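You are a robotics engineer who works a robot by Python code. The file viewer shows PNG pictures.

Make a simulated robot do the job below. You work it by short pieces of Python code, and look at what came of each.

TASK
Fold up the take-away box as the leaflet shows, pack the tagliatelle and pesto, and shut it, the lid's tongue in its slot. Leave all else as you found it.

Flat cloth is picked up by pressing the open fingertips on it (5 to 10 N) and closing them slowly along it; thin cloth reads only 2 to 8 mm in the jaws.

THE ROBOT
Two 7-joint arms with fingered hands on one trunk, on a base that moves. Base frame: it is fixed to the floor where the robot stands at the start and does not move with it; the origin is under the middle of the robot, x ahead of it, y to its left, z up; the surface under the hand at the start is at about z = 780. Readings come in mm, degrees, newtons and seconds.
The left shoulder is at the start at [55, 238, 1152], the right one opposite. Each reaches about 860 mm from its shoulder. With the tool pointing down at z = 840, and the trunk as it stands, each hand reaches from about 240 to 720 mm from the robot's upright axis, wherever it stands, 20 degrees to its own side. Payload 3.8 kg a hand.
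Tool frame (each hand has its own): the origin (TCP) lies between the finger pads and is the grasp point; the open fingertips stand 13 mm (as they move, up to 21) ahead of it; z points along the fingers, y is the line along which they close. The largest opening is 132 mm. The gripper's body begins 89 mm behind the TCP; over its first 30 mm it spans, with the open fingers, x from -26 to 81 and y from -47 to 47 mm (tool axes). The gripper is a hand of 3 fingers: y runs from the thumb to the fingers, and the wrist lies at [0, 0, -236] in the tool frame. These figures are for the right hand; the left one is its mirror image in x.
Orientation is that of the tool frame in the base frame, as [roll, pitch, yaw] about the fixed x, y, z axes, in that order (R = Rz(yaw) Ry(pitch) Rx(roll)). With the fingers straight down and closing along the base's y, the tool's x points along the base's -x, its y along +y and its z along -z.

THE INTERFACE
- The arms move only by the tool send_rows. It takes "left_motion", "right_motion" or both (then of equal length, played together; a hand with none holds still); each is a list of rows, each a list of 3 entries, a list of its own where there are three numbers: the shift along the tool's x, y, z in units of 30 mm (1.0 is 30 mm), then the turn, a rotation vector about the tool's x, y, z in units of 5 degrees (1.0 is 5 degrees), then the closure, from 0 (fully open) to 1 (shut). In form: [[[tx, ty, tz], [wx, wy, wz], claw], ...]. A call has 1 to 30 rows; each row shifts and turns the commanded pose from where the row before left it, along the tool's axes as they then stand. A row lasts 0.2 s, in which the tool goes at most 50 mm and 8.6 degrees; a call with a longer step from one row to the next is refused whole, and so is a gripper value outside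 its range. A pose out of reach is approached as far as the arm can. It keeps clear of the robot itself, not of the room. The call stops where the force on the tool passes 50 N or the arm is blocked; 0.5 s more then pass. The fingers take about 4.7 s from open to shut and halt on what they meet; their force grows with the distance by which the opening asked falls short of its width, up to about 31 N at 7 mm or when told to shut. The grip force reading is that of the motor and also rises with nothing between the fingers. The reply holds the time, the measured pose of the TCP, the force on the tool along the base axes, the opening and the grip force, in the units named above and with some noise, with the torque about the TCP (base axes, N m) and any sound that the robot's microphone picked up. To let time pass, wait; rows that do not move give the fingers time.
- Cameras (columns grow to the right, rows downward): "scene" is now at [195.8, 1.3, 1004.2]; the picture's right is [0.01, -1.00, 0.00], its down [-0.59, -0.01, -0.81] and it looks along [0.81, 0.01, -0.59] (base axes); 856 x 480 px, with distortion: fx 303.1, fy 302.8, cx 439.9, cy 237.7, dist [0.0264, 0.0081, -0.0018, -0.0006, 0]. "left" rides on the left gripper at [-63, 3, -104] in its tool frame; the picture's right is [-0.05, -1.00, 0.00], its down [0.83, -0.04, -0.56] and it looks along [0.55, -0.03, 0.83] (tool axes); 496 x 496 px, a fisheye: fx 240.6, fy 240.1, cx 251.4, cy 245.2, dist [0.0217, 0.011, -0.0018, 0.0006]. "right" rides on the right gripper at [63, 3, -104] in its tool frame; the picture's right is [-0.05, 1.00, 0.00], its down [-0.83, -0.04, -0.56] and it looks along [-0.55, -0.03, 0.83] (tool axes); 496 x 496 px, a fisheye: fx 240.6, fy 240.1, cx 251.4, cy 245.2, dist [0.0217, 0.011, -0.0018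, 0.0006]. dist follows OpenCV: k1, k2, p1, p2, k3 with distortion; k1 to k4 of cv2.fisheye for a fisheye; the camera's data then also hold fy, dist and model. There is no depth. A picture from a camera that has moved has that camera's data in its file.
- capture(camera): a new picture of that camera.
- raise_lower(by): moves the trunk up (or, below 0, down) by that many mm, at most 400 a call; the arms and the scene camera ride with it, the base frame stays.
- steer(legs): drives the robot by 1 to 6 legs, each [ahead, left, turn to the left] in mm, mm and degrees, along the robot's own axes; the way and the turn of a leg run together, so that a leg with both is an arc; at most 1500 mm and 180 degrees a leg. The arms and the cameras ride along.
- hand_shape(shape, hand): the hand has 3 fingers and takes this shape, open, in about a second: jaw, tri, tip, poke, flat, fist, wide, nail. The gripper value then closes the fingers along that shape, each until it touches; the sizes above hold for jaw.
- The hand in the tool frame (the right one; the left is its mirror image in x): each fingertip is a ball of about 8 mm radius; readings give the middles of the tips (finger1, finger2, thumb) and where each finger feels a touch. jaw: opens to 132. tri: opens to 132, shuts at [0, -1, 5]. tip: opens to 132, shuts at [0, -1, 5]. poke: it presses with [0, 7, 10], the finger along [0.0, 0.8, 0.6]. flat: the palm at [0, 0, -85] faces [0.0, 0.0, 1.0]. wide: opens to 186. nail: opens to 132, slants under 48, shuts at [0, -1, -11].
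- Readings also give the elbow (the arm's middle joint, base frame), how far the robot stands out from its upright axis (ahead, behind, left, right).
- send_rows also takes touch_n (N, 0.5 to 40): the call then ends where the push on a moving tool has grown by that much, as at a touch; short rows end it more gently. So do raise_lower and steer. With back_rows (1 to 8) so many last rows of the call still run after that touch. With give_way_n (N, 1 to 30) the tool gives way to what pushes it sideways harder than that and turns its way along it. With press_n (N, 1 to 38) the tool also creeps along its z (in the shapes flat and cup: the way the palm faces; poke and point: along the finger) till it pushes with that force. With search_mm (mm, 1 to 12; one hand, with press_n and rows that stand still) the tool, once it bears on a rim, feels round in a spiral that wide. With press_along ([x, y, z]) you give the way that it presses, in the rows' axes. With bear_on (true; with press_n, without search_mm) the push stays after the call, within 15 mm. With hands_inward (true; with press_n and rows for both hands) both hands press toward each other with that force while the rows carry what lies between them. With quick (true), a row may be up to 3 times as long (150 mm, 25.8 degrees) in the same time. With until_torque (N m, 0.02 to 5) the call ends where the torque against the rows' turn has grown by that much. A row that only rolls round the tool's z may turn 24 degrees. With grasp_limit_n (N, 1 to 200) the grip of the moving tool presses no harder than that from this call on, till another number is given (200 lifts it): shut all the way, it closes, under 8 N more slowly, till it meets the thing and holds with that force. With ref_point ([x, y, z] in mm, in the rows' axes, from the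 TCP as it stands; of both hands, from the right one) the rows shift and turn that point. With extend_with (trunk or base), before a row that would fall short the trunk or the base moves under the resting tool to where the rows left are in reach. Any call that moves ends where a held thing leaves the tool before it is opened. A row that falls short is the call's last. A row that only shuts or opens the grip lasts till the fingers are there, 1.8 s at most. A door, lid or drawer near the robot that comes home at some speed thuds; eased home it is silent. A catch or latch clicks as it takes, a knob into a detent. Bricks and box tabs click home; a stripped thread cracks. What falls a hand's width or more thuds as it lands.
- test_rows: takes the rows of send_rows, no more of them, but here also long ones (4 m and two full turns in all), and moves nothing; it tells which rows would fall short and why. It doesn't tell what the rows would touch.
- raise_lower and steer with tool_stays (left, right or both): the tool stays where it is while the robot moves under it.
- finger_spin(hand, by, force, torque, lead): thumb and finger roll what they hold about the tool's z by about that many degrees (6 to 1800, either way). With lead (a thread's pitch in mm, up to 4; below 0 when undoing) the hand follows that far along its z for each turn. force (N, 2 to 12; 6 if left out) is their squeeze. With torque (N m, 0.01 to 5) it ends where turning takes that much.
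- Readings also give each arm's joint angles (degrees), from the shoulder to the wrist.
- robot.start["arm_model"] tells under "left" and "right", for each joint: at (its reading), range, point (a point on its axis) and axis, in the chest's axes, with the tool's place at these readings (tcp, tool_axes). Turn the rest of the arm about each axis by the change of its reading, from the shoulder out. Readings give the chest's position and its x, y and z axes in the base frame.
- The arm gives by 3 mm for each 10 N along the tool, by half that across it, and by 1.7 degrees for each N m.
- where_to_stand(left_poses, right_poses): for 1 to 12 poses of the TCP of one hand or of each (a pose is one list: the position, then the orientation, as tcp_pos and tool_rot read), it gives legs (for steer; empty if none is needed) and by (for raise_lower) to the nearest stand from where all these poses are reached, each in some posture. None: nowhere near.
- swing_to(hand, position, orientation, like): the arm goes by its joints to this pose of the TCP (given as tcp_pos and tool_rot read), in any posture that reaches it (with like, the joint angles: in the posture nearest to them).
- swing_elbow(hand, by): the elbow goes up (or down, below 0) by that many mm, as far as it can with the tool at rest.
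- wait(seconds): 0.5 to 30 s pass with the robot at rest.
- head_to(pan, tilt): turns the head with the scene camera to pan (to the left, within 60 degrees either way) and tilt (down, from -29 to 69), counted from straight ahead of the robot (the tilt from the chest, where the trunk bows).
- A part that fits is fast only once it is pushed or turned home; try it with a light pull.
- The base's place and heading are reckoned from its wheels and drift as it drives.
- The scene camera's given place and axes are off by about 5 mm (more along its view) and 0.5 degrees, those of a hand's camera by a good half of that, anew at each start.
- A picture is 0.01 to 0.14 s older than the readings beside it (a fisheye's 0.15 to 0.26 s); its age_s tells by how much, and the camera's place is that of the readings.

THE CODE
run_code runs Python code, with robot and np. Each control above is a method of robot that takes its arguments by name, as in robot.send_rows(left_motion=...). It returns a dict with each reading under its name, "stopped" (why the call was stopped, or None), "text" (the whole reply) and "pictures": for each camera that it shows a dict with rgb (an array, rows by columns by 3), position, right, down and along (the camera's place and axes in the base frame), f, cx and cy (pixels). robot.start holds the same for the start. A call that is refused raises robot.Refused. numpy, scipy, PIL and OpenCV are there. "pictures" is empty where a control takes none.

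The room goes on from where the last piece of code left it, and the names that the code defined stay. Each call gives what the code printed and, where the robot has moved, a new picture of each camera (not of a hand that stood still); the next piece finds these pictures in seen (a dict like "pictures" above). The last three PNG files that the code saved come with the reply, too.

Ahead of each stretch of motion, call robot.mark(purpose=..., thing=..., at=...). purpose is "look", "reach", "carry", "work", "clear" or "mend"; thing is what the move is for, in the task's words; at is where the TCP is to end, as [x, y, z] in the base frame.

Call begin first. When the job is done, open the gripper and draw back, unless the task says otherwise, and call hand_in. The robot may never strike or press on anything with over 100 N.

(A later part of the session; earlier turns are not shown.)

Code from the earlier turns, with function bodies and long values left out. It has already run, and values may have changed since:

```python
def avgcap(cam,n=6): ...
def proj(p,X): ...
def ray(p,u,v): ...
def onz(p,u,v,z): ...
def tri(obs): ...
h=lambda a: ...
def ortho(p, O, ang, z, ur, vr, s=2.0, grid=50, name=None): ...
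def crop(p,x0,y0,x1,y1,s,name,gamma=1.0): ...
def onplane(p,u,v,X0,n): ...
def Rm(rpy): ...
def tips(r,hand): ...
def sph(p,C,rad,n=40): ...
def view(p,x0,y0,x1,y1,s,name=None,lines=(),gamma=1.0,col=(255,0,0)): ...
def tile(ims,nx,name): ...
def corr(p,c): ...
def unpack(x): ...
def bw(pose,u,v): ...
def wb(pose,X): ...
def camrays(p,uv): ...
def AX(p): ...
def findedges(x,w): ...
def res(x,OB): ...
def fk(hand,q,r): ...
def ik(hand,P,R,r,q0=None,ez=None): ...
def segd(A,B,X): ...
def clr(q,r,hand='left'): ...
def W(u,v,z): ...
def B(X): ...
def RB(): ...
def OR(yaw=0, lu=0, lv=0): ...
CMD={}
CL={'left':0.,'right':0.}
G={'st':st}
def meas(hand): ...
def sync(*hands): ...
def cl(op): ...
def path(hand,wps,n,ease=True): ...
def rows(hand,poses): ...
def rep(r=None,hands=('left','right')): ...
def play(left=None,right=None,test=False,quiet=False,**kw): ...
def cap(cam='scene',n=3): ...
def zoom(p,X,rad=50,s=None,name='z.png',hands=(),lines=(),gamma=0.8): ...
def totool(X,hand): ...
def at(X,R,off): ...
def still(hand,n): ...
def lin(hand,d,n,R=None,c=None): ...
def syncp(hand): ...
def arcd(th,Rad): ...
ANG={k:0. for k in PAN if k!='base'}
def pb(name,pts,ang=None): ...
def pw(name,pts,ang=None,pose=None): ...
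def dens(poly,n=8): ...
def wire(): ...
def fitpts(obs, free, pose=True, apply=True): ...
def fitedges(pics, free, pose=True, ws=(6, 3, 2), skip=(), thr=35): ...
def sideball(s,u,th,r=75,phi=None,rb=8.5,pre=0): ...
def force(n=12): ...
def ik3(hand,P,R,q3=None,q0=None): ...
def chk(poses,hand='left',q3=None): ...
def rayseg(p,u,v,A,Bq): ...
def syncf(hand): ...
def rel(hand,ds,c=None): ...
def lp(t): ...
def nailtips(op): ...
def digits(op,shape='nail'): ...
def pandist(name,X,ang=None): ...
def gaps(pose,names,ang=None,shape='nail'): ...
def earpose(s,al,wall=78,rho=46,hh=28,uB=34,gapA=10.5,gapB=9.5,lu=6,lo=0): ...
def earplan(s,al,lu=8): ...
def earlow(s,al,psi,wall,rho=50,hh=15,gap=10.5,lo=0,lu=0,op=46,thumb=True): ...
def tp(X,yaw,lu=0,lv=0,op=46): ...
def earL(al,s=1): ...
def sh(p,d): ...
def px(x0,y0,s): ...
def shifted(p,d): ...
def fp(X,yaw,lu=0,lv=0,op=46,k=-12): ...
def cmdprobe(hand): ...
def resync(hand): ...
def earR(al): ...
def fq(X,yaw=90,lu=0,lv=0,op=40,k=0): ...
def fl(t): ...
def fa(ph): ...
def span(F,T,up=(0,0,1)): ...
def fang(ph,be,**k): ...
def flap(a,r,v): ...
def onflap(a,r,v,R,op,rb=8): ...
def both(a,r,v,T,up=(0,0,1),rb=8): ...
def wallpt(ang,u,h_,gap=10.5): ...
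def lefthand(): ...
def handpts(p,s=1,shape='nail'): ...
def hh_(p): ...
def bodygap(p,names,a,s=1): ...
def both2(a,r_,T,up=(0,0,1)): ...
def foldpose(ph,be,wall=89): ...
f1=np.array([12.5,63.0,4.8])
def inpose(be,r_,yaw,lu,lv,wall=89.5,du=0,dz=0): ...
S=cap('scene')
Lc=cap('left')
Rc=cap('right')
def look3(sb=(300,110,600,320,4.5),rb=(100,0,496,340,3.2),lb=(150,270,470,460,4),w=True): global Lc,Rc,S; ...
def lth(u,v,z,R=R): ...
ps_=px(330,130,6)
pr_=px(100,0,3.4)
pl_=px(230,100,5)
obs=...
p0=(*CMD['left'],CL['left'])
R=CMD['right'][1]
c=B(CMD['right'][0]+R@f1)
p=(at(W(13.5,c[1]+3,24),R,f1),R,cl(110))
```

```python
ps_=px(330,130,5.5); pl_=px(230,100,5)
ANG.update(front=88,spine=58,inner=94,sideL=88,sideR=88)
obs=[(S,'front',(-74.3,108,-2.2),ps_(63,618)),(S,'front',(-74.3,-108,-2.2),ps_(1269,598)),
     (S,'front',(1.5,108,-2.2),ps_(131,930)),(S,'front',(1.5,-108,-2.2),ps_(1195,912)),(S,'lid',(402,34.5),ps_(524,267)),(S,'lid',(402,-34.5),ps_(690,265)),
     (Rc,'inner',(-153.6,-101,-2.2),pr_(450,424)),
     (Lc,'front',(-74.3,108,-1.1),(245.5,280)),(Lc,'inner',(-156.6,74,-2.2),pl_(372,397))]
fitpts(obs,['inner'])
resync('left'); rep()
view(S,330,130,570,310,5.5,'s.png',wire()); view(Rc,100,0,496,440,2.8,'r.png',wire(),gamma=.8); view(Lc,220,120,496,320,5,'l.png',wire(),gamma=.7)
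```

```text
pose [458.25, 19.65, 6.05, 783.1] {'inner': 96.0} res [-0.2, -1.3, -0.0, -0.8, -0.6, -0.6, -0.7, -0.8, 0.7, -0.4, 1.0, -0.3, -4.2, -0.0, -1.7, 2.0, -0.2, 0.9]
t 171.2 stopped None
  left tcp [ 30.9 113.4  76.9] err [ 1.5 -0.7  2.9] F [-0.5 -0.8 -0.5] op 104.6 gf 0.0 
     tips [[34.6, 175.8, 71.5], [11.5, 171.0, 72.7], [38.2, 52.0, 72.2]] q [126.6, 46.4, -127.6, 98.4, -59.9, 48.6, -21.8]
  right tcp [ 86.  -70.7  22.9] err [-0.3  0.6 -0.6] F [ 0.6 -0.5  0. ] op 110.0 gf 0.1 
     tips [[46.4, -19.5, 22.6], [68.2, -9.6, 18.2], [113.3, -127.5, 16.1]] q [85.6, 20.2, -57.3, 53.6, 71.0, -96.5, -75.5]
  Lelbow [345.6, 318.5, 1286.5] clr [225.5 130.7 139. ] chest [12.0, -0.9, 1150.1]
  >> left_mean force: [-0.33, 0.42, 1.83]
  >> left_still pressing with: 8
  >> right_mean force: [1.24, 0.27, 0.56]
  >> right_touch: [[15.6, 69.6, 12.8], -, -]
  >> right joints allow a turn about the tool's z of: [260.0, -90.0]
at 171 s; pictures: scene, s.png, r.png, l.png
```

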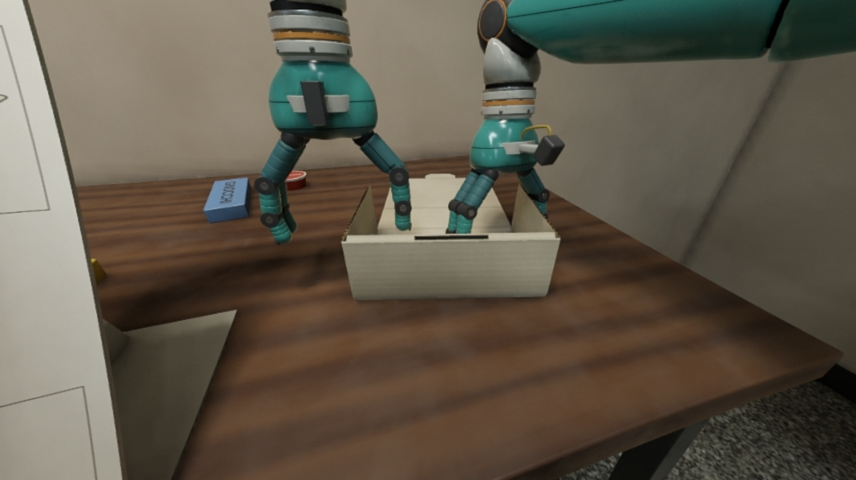

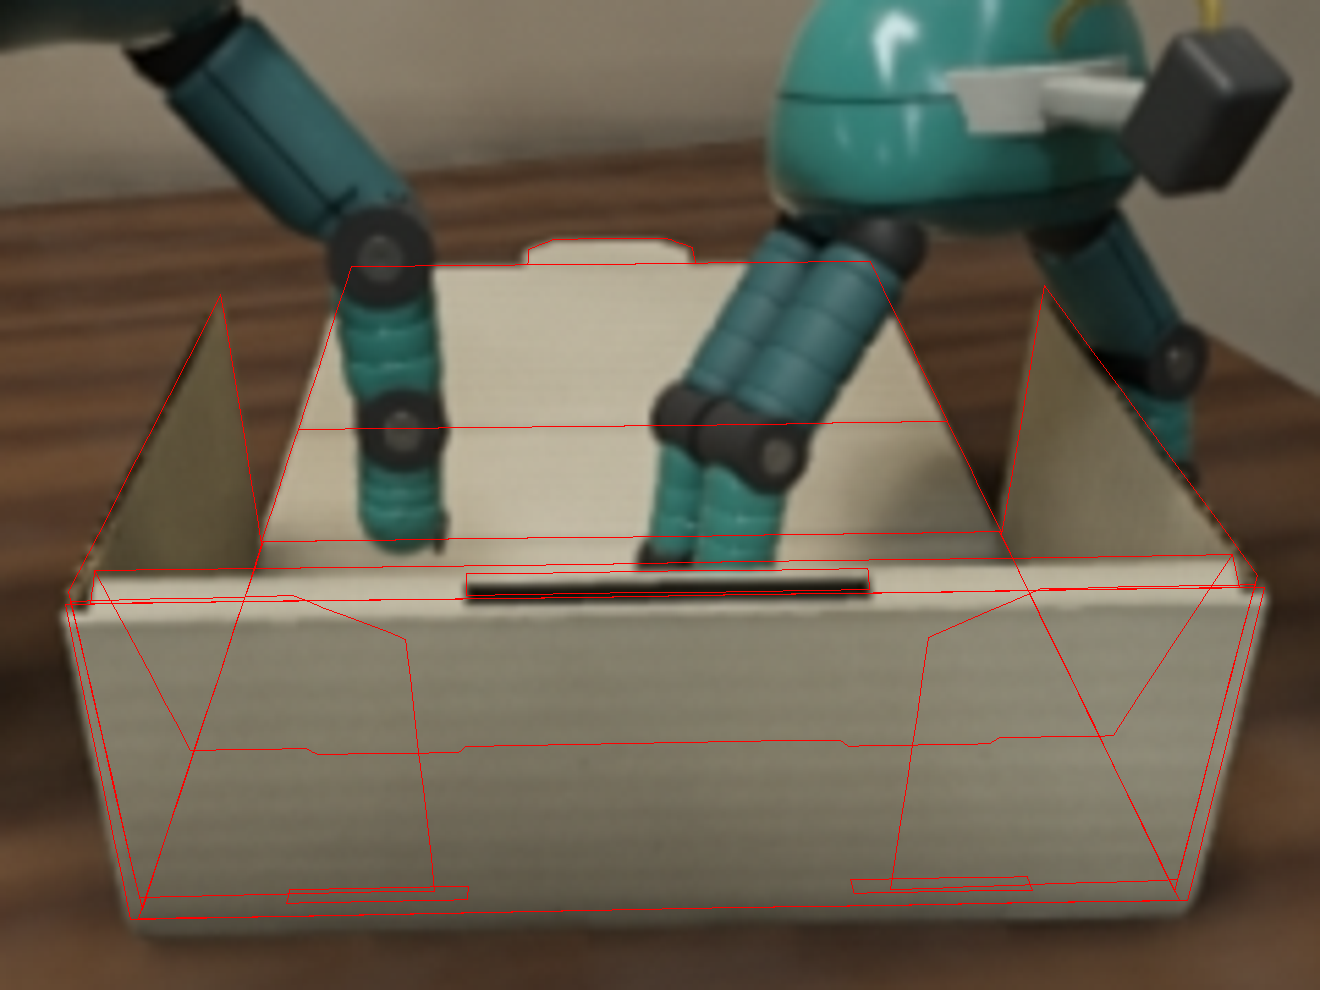

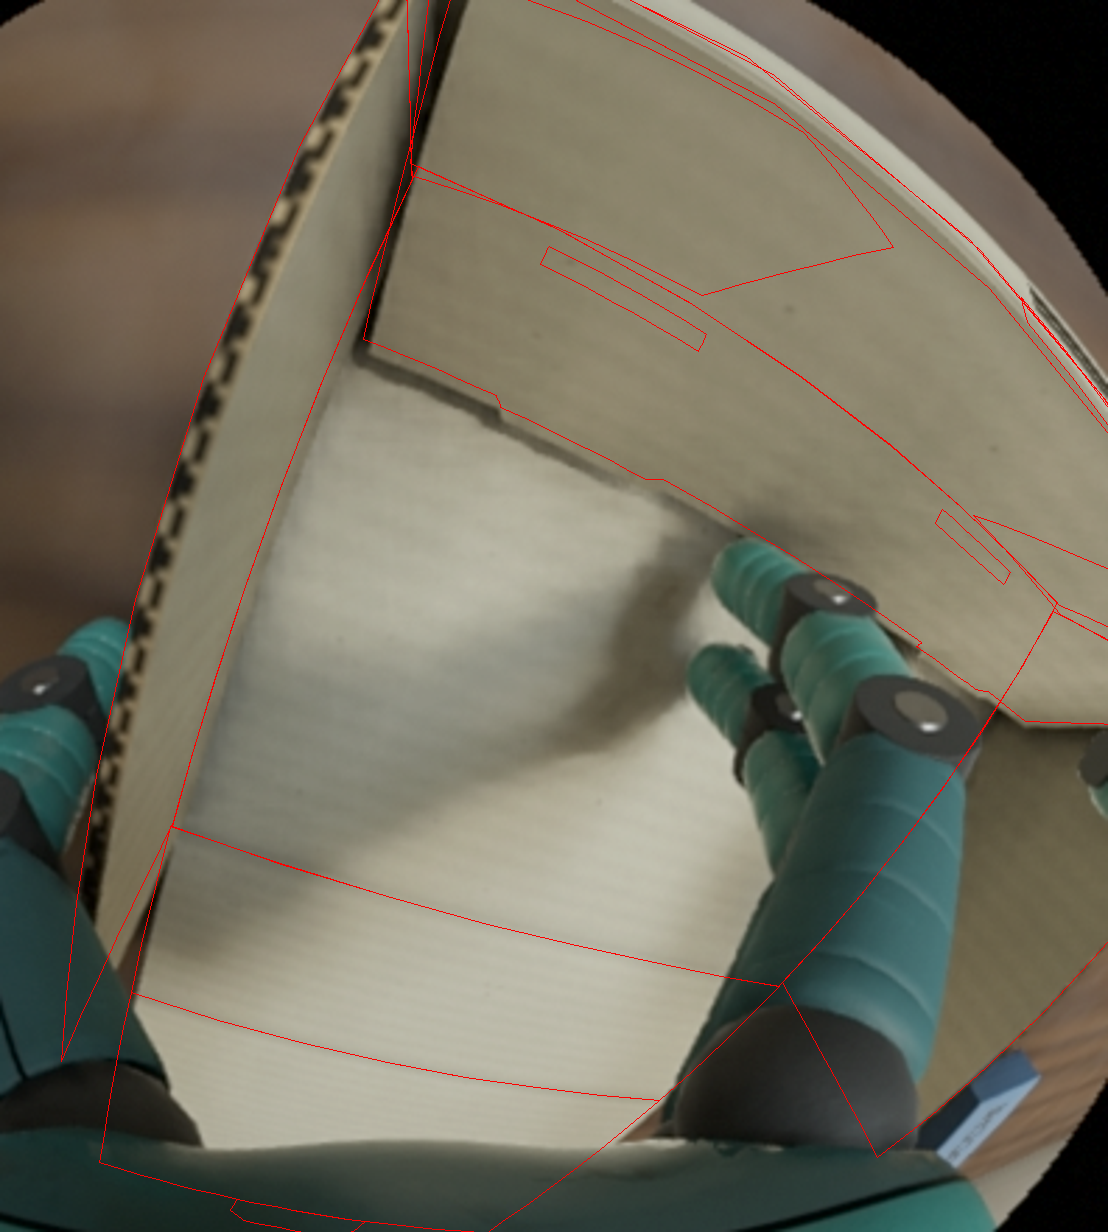

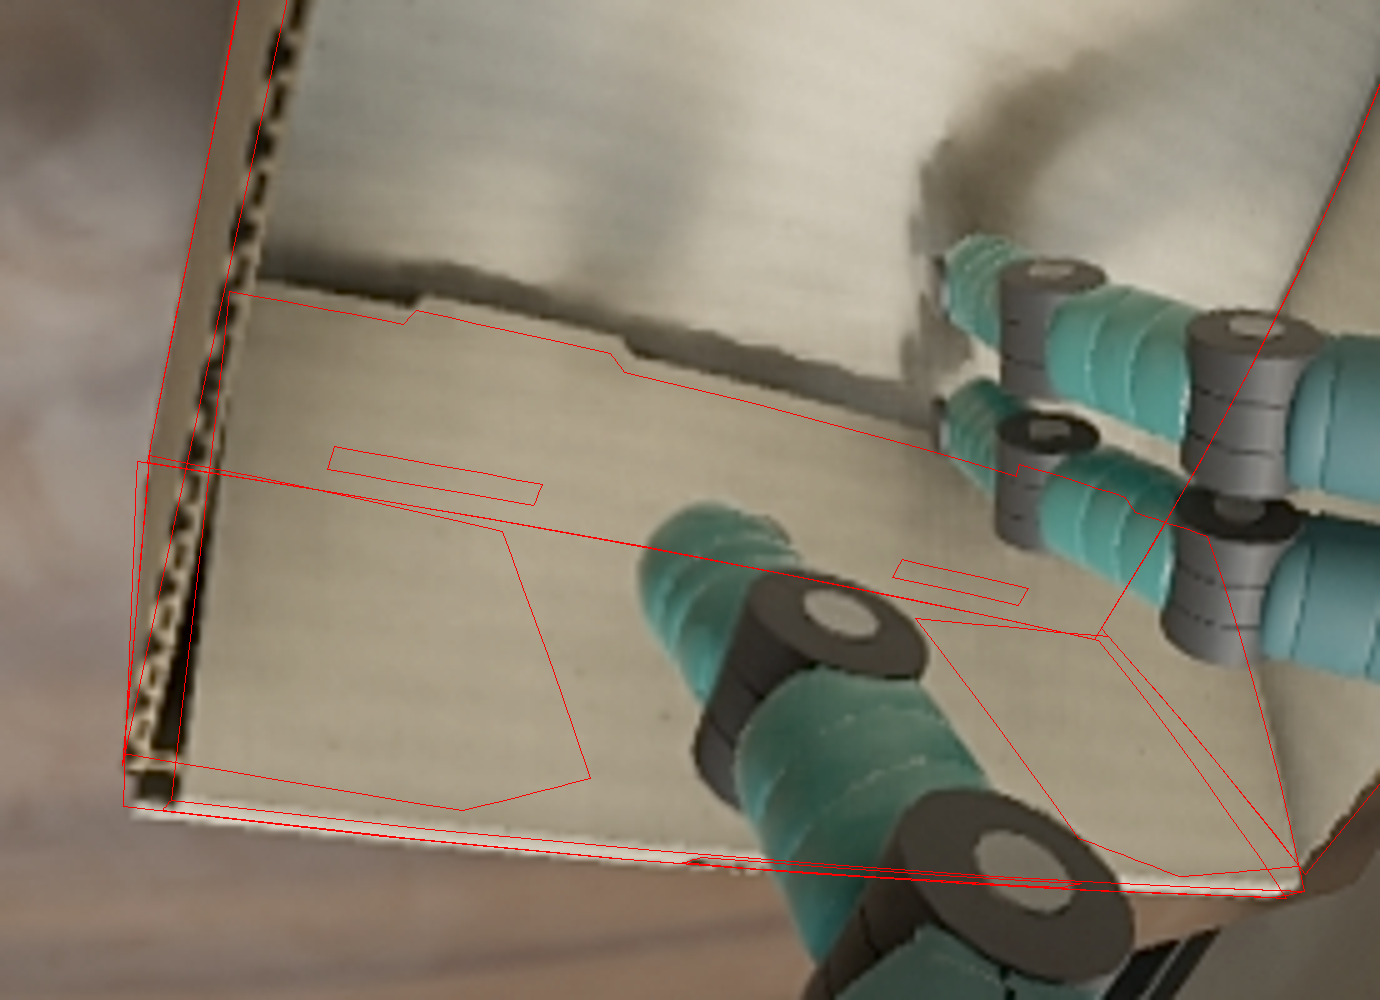

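```python
tgt=(W(14,54,38),OR(90),cl(62))
robot.mark(purpose='mend',thing='take-away box, pinch inner wall against the ears',at=tgt[0].round(0).tolist())
G['st']=robot.hand_shape(shape='jaw',hand='left'); CL['left']=0.; resync('left'); rep()
wL=[(W(16,98,80),OR(40),cl(105)),(W(10,66,68),OR(75),cl(78)),tgt]
pL=path('left',wL,15)
RX,Rr=handpts((*meas('right'),cl(110)))
for p in pL:
    X,r_=handpts(p,-1,'jaw')
    print(B(p[0]).round(0),round(132*(1-p[2])),gaps(p,['sideL','front','inner'],shape='jaw'),'hands %.0f'%(np.linalg.norm(X[:,None]-RX[None],axis=2)-r_[:,None]-Rr[None]).min())
chk(pL[::3]+pL[-1:]); play(left=pL,test=True)
```

```text
t 172.1 stopped None
  left tcp [ 31.  114.6  75.1] err [1.9 0.7 1.3] F [0.1 0.3 0.1] op 131.9 gf 0.0 
     tips [[33.3, 190.0, 69.7], [10.0, 186.1, 70.5], [39.8, 40.2, 70.4]] q [126.3, 46.4, -127.7, 98.4, -60.1, 48.3, -21.7]
  right tcp [ 86.1 -70.6  22.4] err [-0.2  0.6 -1.1] F [ 0.5  0.6 -0.2] op 110.0 gf 0.3 
     tips [[46.7, -19.9, 21.4], [68.4, -9.5, 17.7], [113.4, -127.4, 15.6]] q [85.6, 20.1, -57.4, 53.4, 71.0, -96.4, -75.5]
  Lelbow [349.1, 317.5, 1287.5] clr [224.3 128.6 138.2] chest [12.0, -0.9, 1150.1]
  >> right_touch: [[15.8, 66.7, 12.7], -, -]
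[ 28. 113.  75.] 130 {'sideL': ['62@7', '64@7', '57@7'], 'front': ['64@7', '73@7', '32@0'], 'inner': ['64@8', '72@8', '16@0']} hands 43
[ 26. 112.  76.] 127 {'sideL': ['59@6', '63@7', '57@6'], 'front': ['60@6', '69@6', '35@0'], 'inner': ['62@7', '69@7', '19@0']} hands 43
[ 23. 109.  78.] 122 {'sideL': ['53@0', '59@0', '56@0'], 'front': ['54@0', '62@0', '39@0'], 'inner': ['60@1', '66@1', '23@0']} hands 43
[ 20. 106.  79.] 116 {'sideL': ['47@0', '52@0', '54@0'], 'front': ['46@0', '54@0', '42@0'], 'inner': ['53@0', '59@1', '27@0']} hands 44
[ 18. 103.  80.] 111 {'sideL': ['41@0', '45@0', '52@0'], 'front': ['39@0', '46@0', '45@0'], 'inner': ['47@0', '52@0', '30@0']} hands 45
[16. 99. 80.] 106 {'sideL': ['37@0', '38@0', '50@0'], 'front': ['33@0', '38@0', '48@0'], 'inner': ['42@0', '45@0', '32@0']} hands 46
[15. 94. 80.] 101 {'sideL': ['34@0', '32@0', '48@0'], 'front': ['29@0', '30@0', '50@0'], 'inner': ['38@0', '38@0', '34@0']} hands 47
[14. 88. 79.] 96 {'sideL': ['34@0', '27@0', '47@0'], 'front': ['27@0', '23@0', '51@0'], 'inner': ['36@0', '32@0', '34@0']} hands 47
[12. 82. 77.] 91 {'sideL': ['36@0', '24@0', '47@0'], 'front': ['28@0', '19@0', '51@0'], 'inner': ['37@0', '28@0', '34@0']} hands 46
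[11. 76. 74.] 86 {'sideL': ['41@0', '25@0', '47@0'], 'front': ['29@0', '19@0', '50@0'], 'inner': ['38@1', '28@1', '32@0']} hands 46
[10. 70. 71.] 81 {'sideL': ['48@0', '29@0', '47@0'], 'front': ['29@0', '21@0', '49@0'], 'inner': ['38@1', '30@1', '29@0']} hands 46
[10. 64. 66.] 76 {'sideL': ['54@0', '35@0', '46@0'], 'front': ['27@0', '21@0', '47@0'], 'inner': ['37@1', '32@1', '26@0']} hands 46
[11. 59. 54.] 69 {'sideL': ['59@0', '39@0', '45@0'], 'front': ['22@0', '19@0', '46@0'], 'inner': ['35@3', '33@3', '19@0']} hands 45
[13. 56. 43.] 64 {'sideL': ['62@0', '42@0', '45@5'], 'front': ['18@0', '17@0', '45@0'], 'inner': ['34@4', '33@5', '14@0']} hands 44
[14. 54. 38.] 62 {'sideL': ['64@0', '43@0', '44@7'], 'front': ['15@0', '15@0', '45@0'], 'inner': ['32@11', '32@11', '11@0']} hands 44
[ 28.  113.3  74.7] [ 126.6   46.8 -127.7   99.4  -60.9   47.9  -18.3] 0.0 [ 345.   317.8 1287.4] [225.5 127.3 135.4]
[ 20.1 106.1  79.1] [ 128.    46.5 -127.7  102.4  -63.8   46.6    3.1] 0.0 [ 342.8  314.6 1294.7] [231.3 128.5 132.8]
[14.9 94.  79.7] [ 129.    44.6 -127.7  103.6  -65.5   45.6   26.1] 0.0 [ 344.2  303.2 1298.5] [234.7 133.2 138.8]
[11.3 75.7 73.9] [ 129.1   41.3 -127.7  102.3  -64.5   44.6   46.7] 0.0 [ 349.   284.9 1296.2] [233.9 139.7 153.3]
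[11.5 59.  53.9] [ 127.    37.2 -127.7   99.5  -64.7   43.1   67.2] 0.0 [ 357.5  265.9 1281.9] [223.8 138.1 168.6]
[14. 54. 38.] [ 125.    35.4 -127.7   97.4  -65.4   42.4   73.9] 0.0 [ 362.7  258.9 1269.1] [213.9 132.2 174.2]
every row is in reach
left fingertips at the last pose, as now bent (base frame): [[391.0, 80.0, 817.0], [394.0, 56.0, 816.0], [541.0, 83.0, 817.0]]
at 172 s; pictures: scene, left
```

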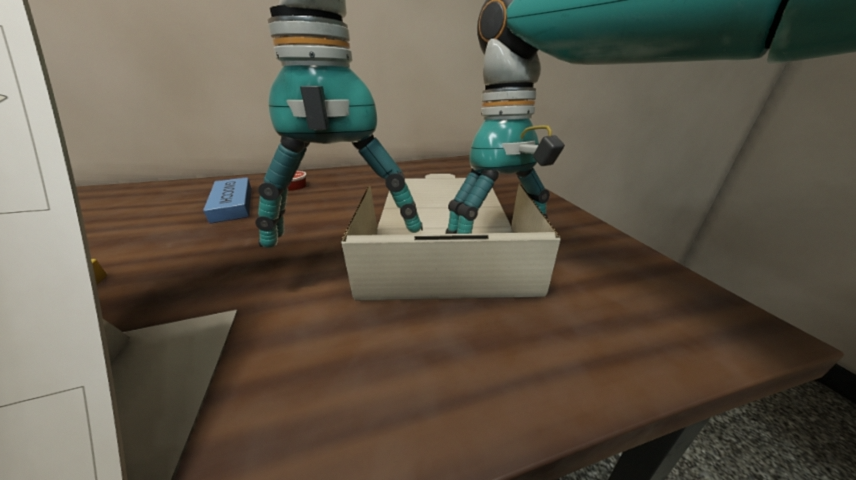

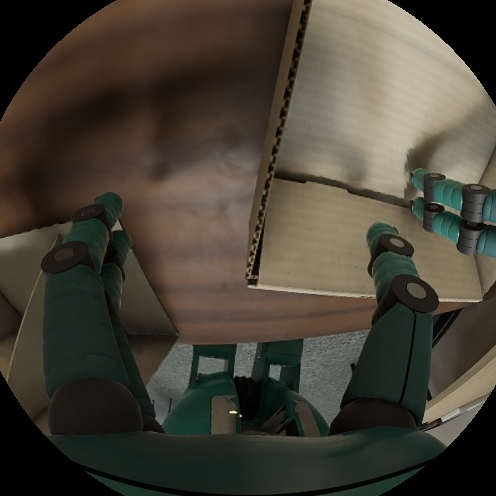

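```python
r=play(left=pL,grasp_limit_n=10)
look3(sb=(300,110,600,320,4.5),rb=None,lb=(60,60,440,440,3.2))
```

```text
t 175.6 stopped None
  left tcp [14.3 54.7 37.8] err [ 0.3  0.7 -0.2] F [-2.1  0.3  0.7] op 59.3 gf 0.0 
     tips [[-24.7, 66.8, 31.9], [-24.6, 43.1, 32.8], [51.2, 53.9, 33.6]] q [126.5, 34.0, -130.1, 96.8, -61.9, 40.9, 71.3]
  right tcp [ 86.9 -71.8  22.4] err [ 0.6 -0.5 -1.1] F [ 1.8  0.1 -0.4] op 109.1 gf 0.2 
     tips [[47.5, -20.5, 22.7], [69.2, -10.7, 17.6], [114.1, -128.7, 15.7]] q [85.6, 20.1, -57.4, 53.4, 70.9, -96.4, -75.5]
  Lelbow [359.1, 248.1, 1275.3] clr [219.  136.2 175.6] chest [12.0, -0.9, 1149.9]
  >> left_touch: [[-10.2, 32.8, 5.1], [11.9, 31.4, 4.6], [-0.8, -29.9, 9.7]]
  >> right_touch: [[17.6, 68.5, -3.2], -, [-5.1, -46.3, -54.0]]
  >> left joints allow a turn about the tool's z of: [250.0, -120.0]
at 176 s; pictures: scene, left, s.png, l.png
```

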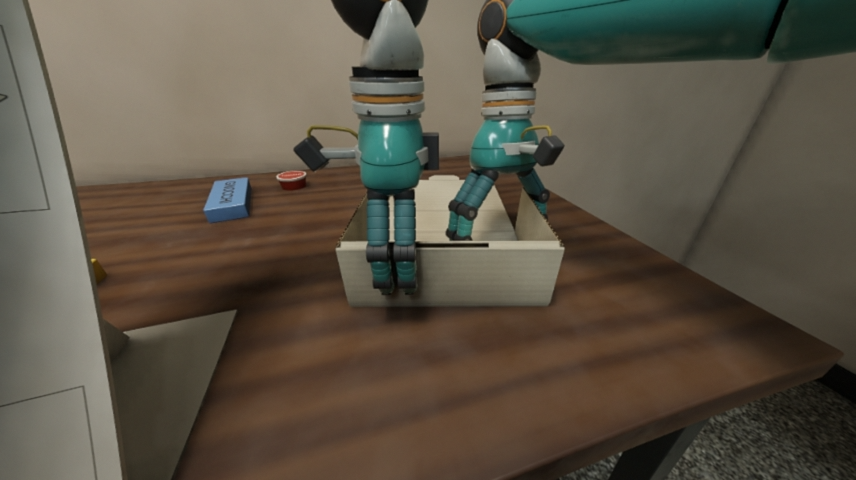

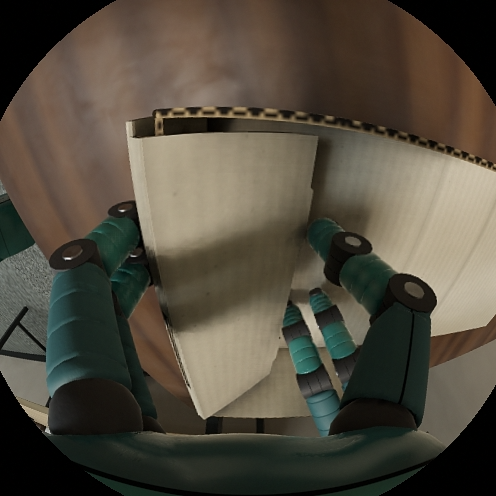

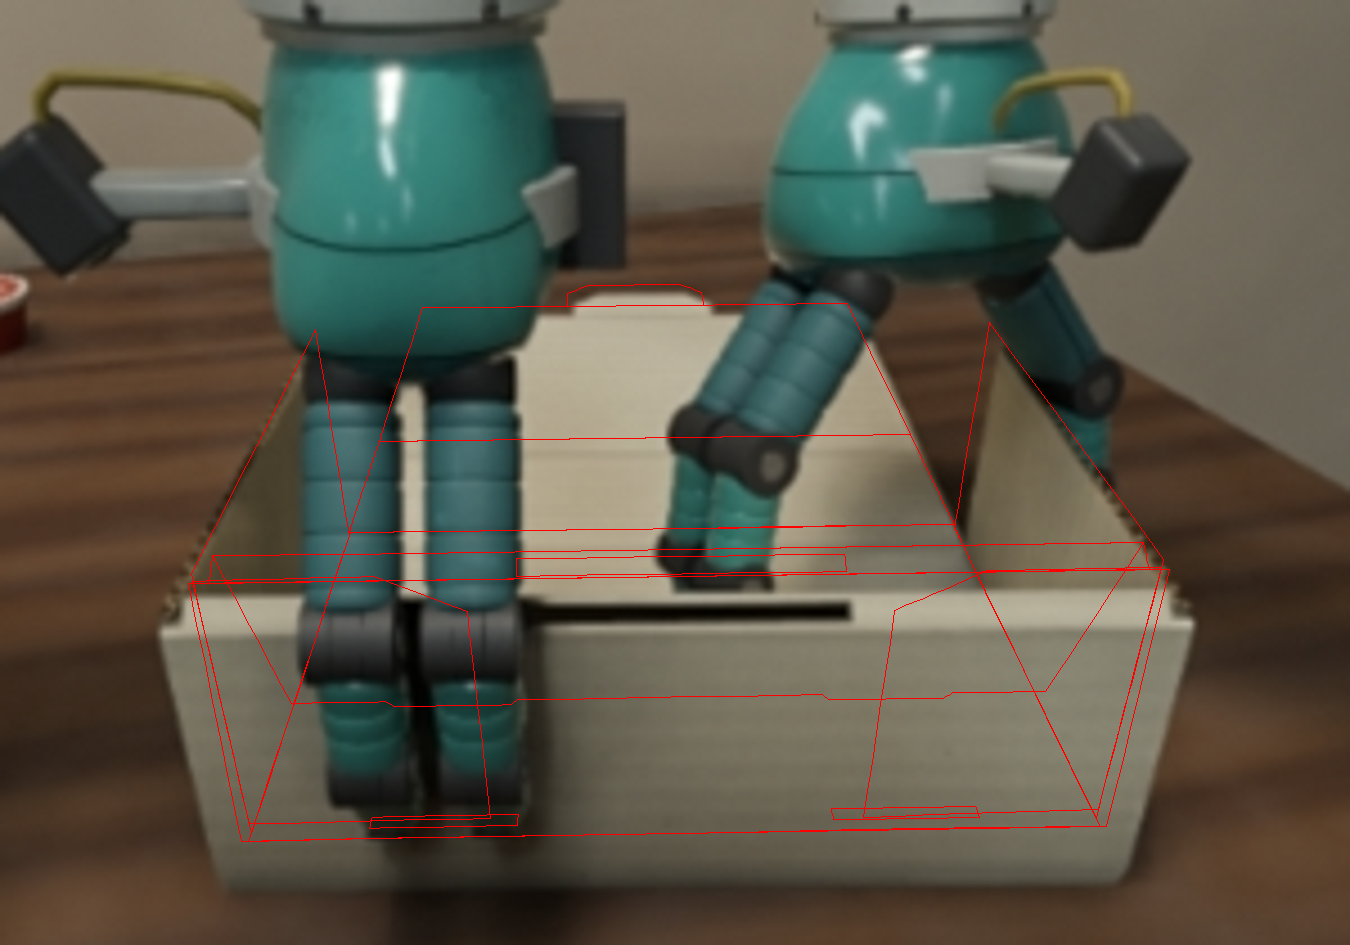

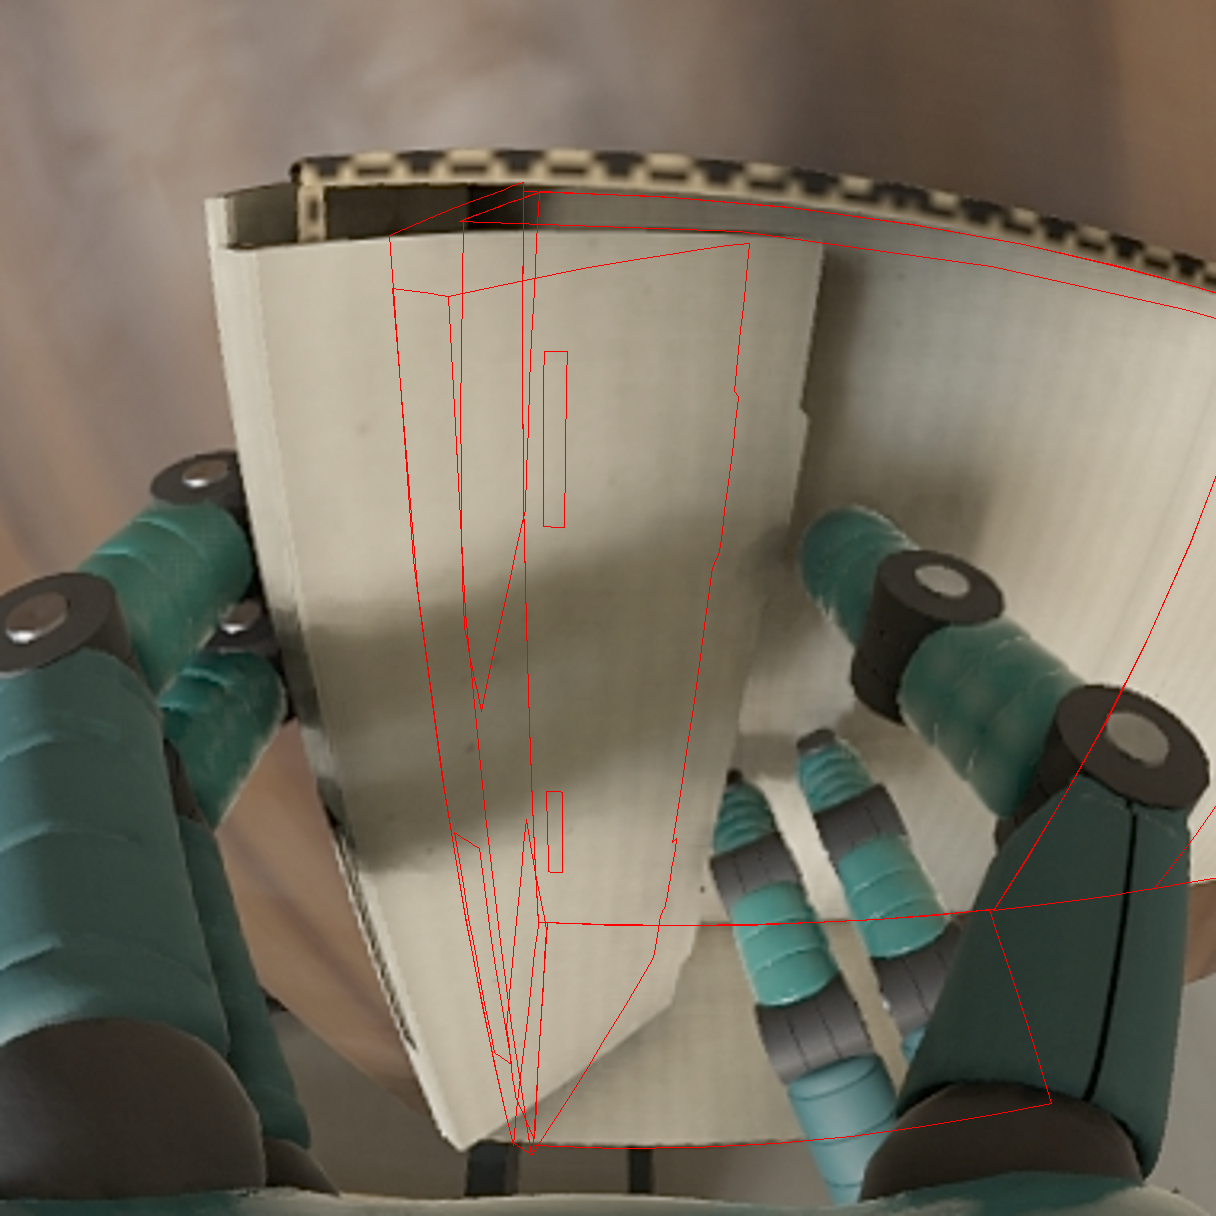

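```python
P0=CMD['left'][0]; R=CMD['left'][1]
dz=[-4,-8,-11,-12,-12,-12,-12,-11.5,-11,-10.5,-10.5,-10.5,-10.5,-10.5]
ops=[58,53,47,41,35,29,23,17,11,5,0,0,0,0]
r=play(left=[(P0+[0,0,a],R,cl(o)) for a,o in zip(dz,ops)],grasp_limit_n=10)
look3(sb=(300,110,600,320,4.5),rb=(100,0,496,300,3.4),lb=(120,60,440,440,3.4),w=False)
```

```text
t 179.9 stopped None
  left tcp [14.1 54.8 27.7] err [0.1 0.8 0.2] F [ 0.5 -0.2  1.5] op 10.7 gf 10.5 
     tips [[3.1, 66.2, 24.0], [1.8, 42.5, 23.9], [24.9, 54.7, 24.6]] q [125.5, 33.2, -130.6, 96.3, -62.6, 39.8, 72.2]
  right tcp [ 86.4 -71.5  22.2] err [ 0.1 -0.3 -1.3] F [-0.4 -0.3  0. ] op 110.1 gf 0.1 
     tips [[46.8, -20.4, 22.6], [68.6, -10.5, 17.5], [113.8, -128.3, 15.4]] q [85.6, 20.1, -57.4, 53.5, 70.9, -96.4, -75.6]
  Lelbow [366.5, 246.9, 1267.4] clr [213.9 131.  175.2] chest [12.0, -0.9, 1150.0]
  >> left_mean force: [-0.25, 0.11, 0.67]
  >> left_touch: [[-10.7, 4.1, 3.9], [11.0, 5.6, 4.2], [0.4, -3.6, 3.5]]
  >> right_mean force: [0.01, -0.05, 0.1]
  >> left joints allow a turn about the tool's z of: [250.0, -120.0]
at 180 s; pictures: scene, left, s.png, r.png, l.png
```

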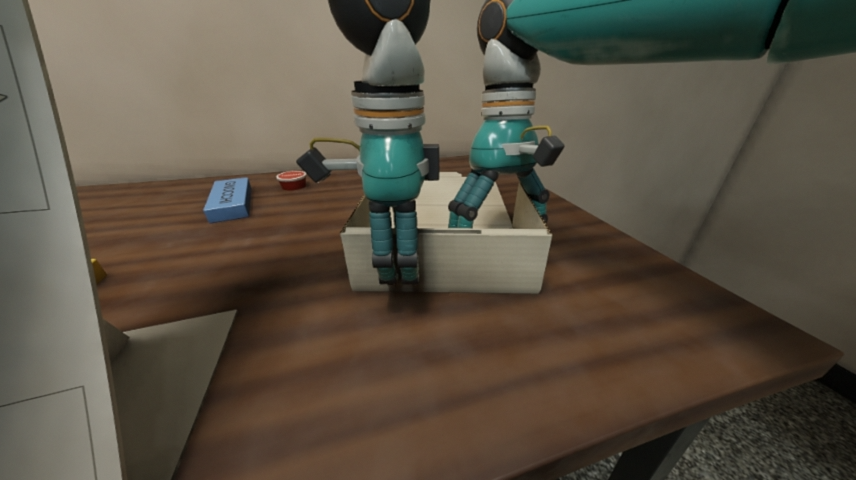

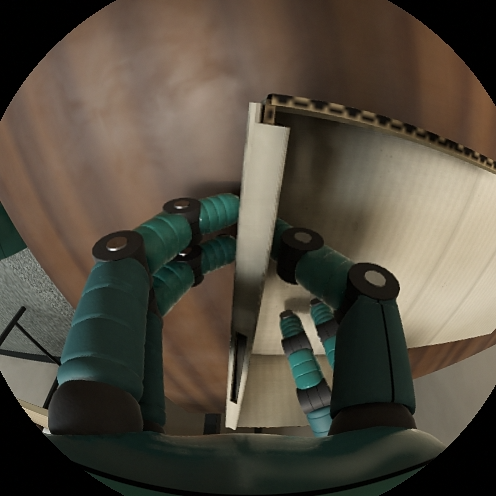

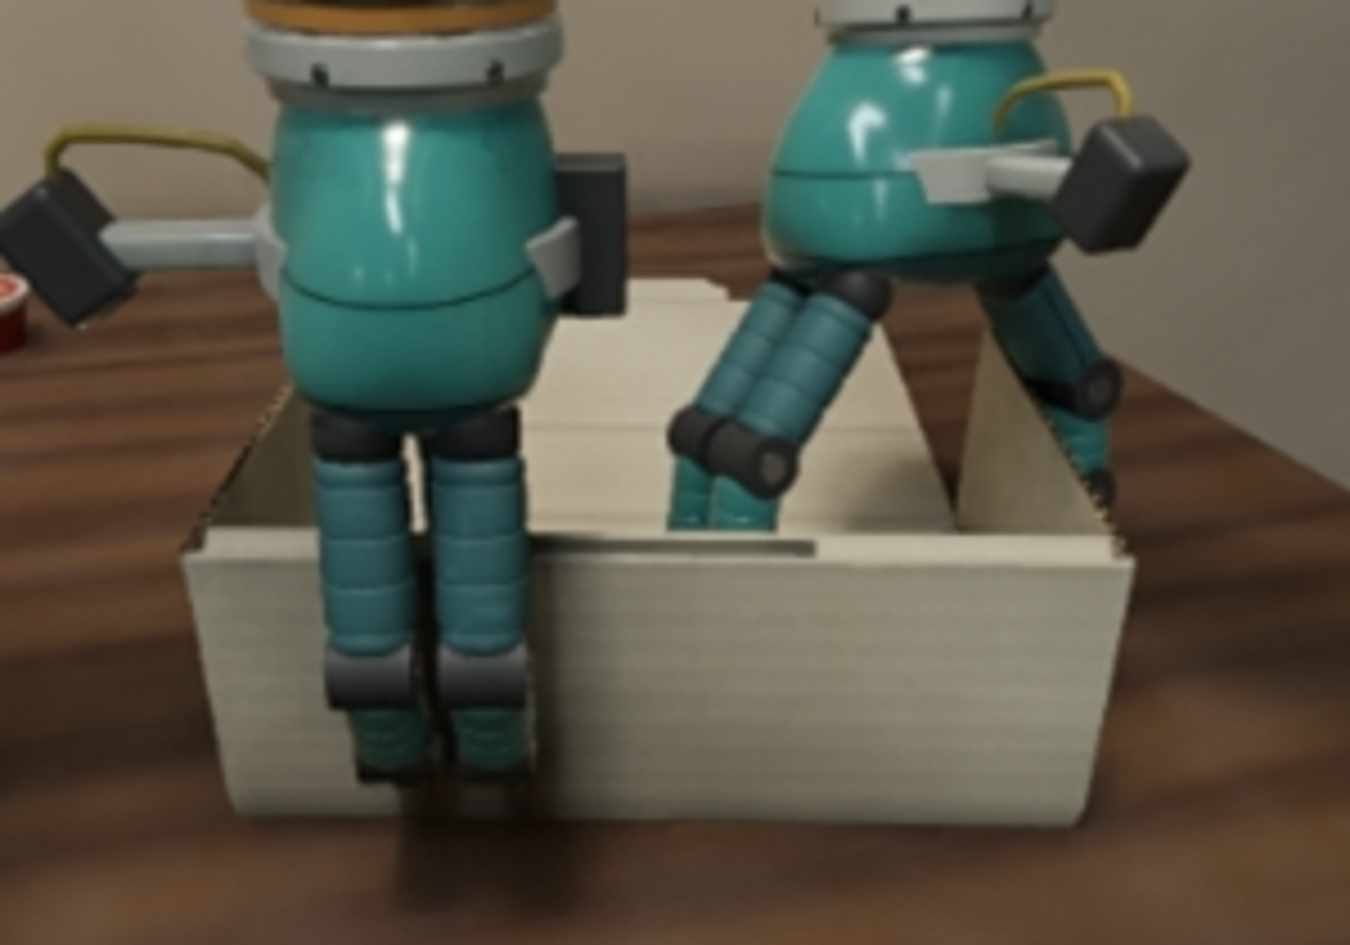

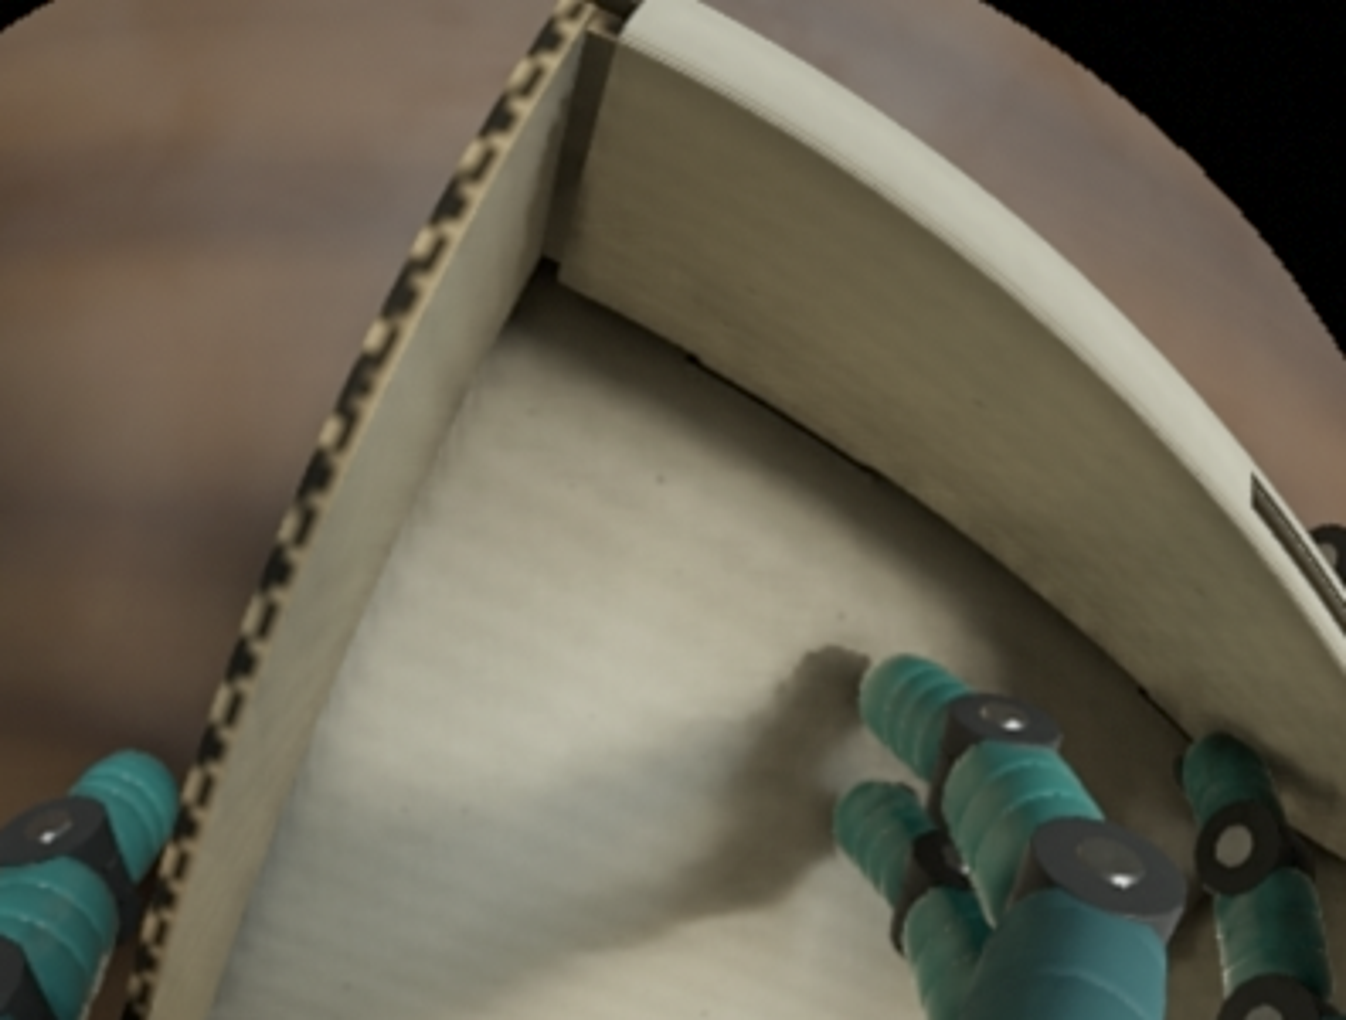

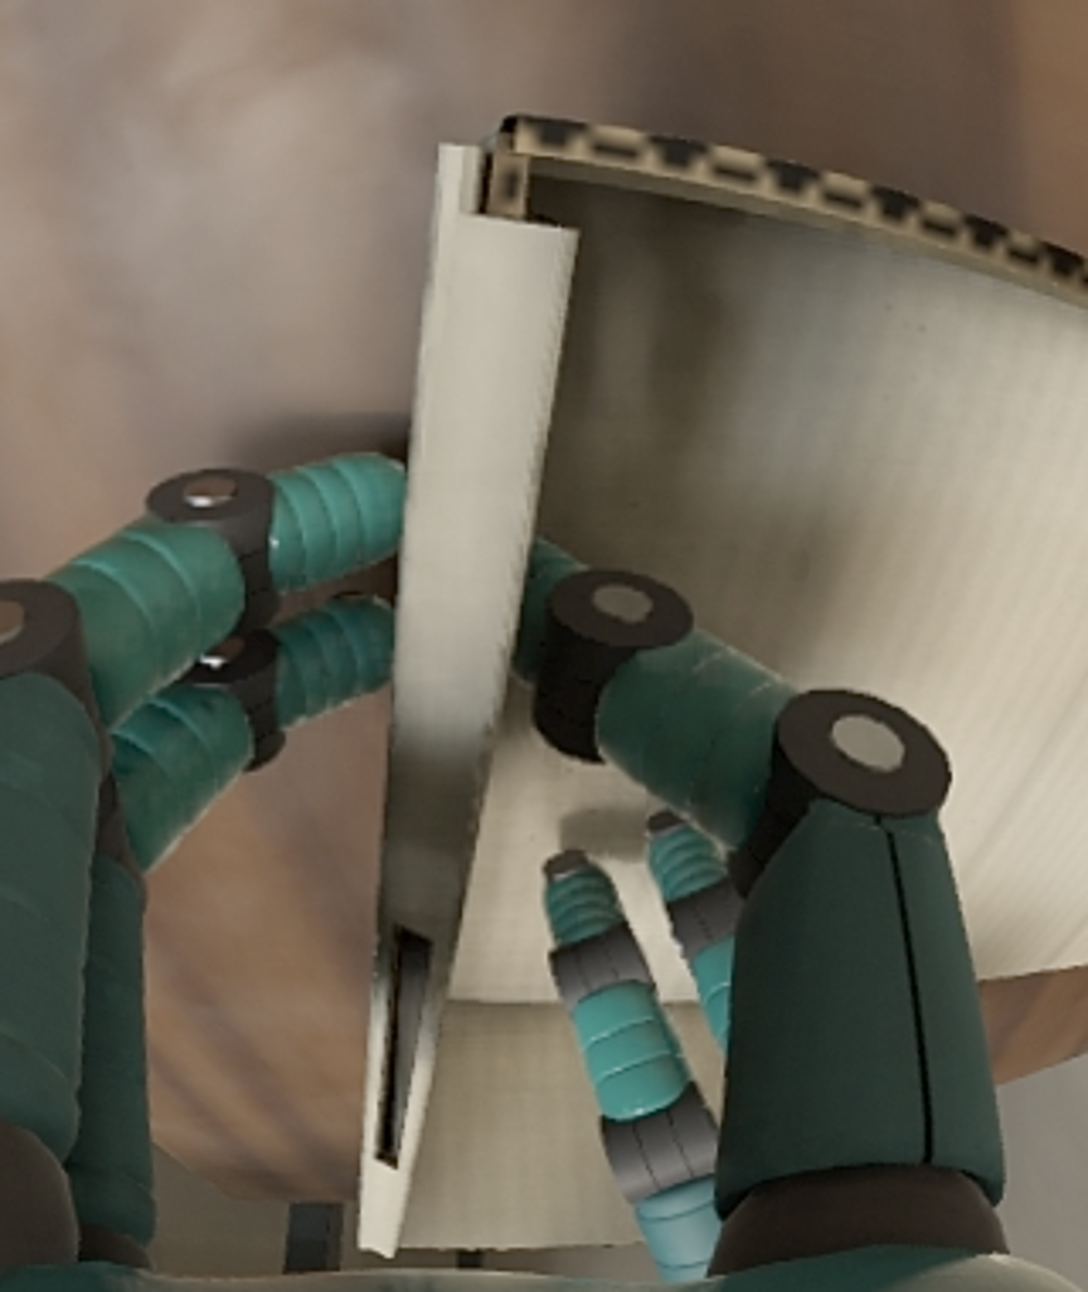

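```python
ps_=px(300,110,4.5); pl_=px(120,60,3.4)
ANG.update(front=90,spine=65,inner=115,sideL=88,sideR=88)
obs=[(S,'front',(-74.3,108,-2.2),ps_(182,559)),(S,'front',(-74.3,-108,-2.2),ps_(1134,566)),
     (S,'front',(1.5,108,-2.2),ps_(235,811)),(S,'front',(1.5,-108,-2.2),ps_(1082,820)),(S,'lid',(402,-34.5),ps_(728,299)),
     (Lc,'front',(-74.3,108,-1.1),pl_(457,145)),(Lc,'front',(-74.3,-108,-1.1),pl_(363,1248))]
fitpts(obs,[])
f2=np.array([-11.9,63.0,4.8])
R=OR(30,5,-5)
def rf2(u,v,z,R=R): return (at(W(u,v,z),R,f2),R,cl(110))
c=B(CMD['right'][0]+CMD['right'][1]@f2); print(c)
wR=[rf2(c[0]-2,c[1]-8,55,OR(32,8,-2)),rf2(45,-38,93,OR(31,6,-4)),rf2(22,-52,103),rf2(5,-56,97)]
pR=path('right',wR,11)
LX,Lr=handpts((*meas('left'),cl(10)),-1,'jaw')
for p in pR:
    X,r_=handpts(p)
    print(B(p[0]).round(0),gaps(p,['sideR','spine']),'hands %.0f'%(np.linalg.norm(X[:,None]-LX[None],axis=2)-r_[:,None]-Lr[None]).min())
robot.mark(purpose='reach',thing='take-away box, top of the inner wall',at=wR[-1][0].round(0).tolist())
r=play(right=pR)
look3(sb=(300,110,600,320,4.5),rb=(200,100,496,400,4),lb=(160,260,320,440,6))
```

```text
pose [468.06, 27.56, 3.12, 783.1] {} res [-1.1, -2.6, -1.0, -1.9, -1.7, -1.2, -1.5, -0.2, 0.4, 0.1, -0.2, 0.8, -0.5, -0.9]
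[ 57.5 -13.8  20.4]
[ 80. -75.  28.] {'sideR': ['61@14', '69@15', '1@9'], 'spine': ['27@6', '48@6', '94@13']} hands 47
[ 79. -77.  37.] {'sideR': ['63@13', '72@14', '8@7'], 'spine': ['25@5', '45@5', '97@12']} hands 48
[ 79. -80.  50.] {'sideR': ['66@0', '75@12', '14@6'], 'spine': ['21@3', '42@3', '101@12']} hands 44
[ 78. -84.  63.] {'sideR': ['63@0', '75@0', '19@0'], 'spine': ['20@2', '40@2', '102@1']} hands 41
[ 75. -90.  77.] {'sideR': ['58@0', '71@0', '23@0'], 'spine': ['16@0', '37@0', '98@0']} hands 41
[ 70. -96.  88.] {'sideR': ['54@0', '66@0', '29@0'], 'spine': ['14@0', '33@0', '95@0']} hands 41
[  63. -102.   95.] {'sideR': ['51@0', '62@0', '36@0'], 'spine': ['14@0', '29@0', '92@0']} hands 42
[  51. -109.  100.] {'sideR': ['47@0', '57@0', '44@0'], 'spine': ['14@0', '23@0', '86@0']} hands 41
[  39. -114.  100.] {'sideR': ['44@0', '53@0', '49@0'], 'spine': ['16@0', '16@0', '80@0']} hands 42
[  31. -116.   97.] {'sideR': ['42@0', '50@0', '51@0'], 'spine': ['17@0', '11@0', '76@0']} hands 43
[  26. -117.   95.] {'sideR': ['42@0', '49@0', '51@0'], 'spine': ['17@0', '8@0', '74@0']} hands 44
t 183.0 stopped None
  left tcp [ 1.  48.1 27.7] err [-0.   0.8  0.2] F [0.2 0.3 1.3] op 10.7 gf 10.4 
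     tips [[-10.6, 58.9, 24.0], [-9.8, 35.5, 23.5], [11.7, 48.5, 24.6]] q [125.6, 33.2, -130.6, 96.3, -62.6, 39.8, 72.2]
  right tcp [  24.9 -115.3   93.8] err [-1.4  1.3 -0.9] F [-0.1  0.1  0.8] op 110.1 gf 0.0 
     tips [[-16.7, -65.9, 97.1], [4.9, -54.8, 94.6], [55.1, -170.0, 82.8]] q [78.7, 38.5, -49.4, 88.5, 77.2, -101.0, -62.0]
  Lelbow [366.5, 246.9, 1267.4] clr [213.7 131.2 175.5] chest [12.2, -0.9, 1149.7]
  >> left_touch: [[-11.1, 3.5, 4.3], [12.0, 5.2, 3.6], [0.4, -4.2, 3.3]]
  >> right joints allow a turn about the tool's z of: [240.0, -110.0]
at 183 s; pictures: scene, right, s.png, r.png, l.png
```

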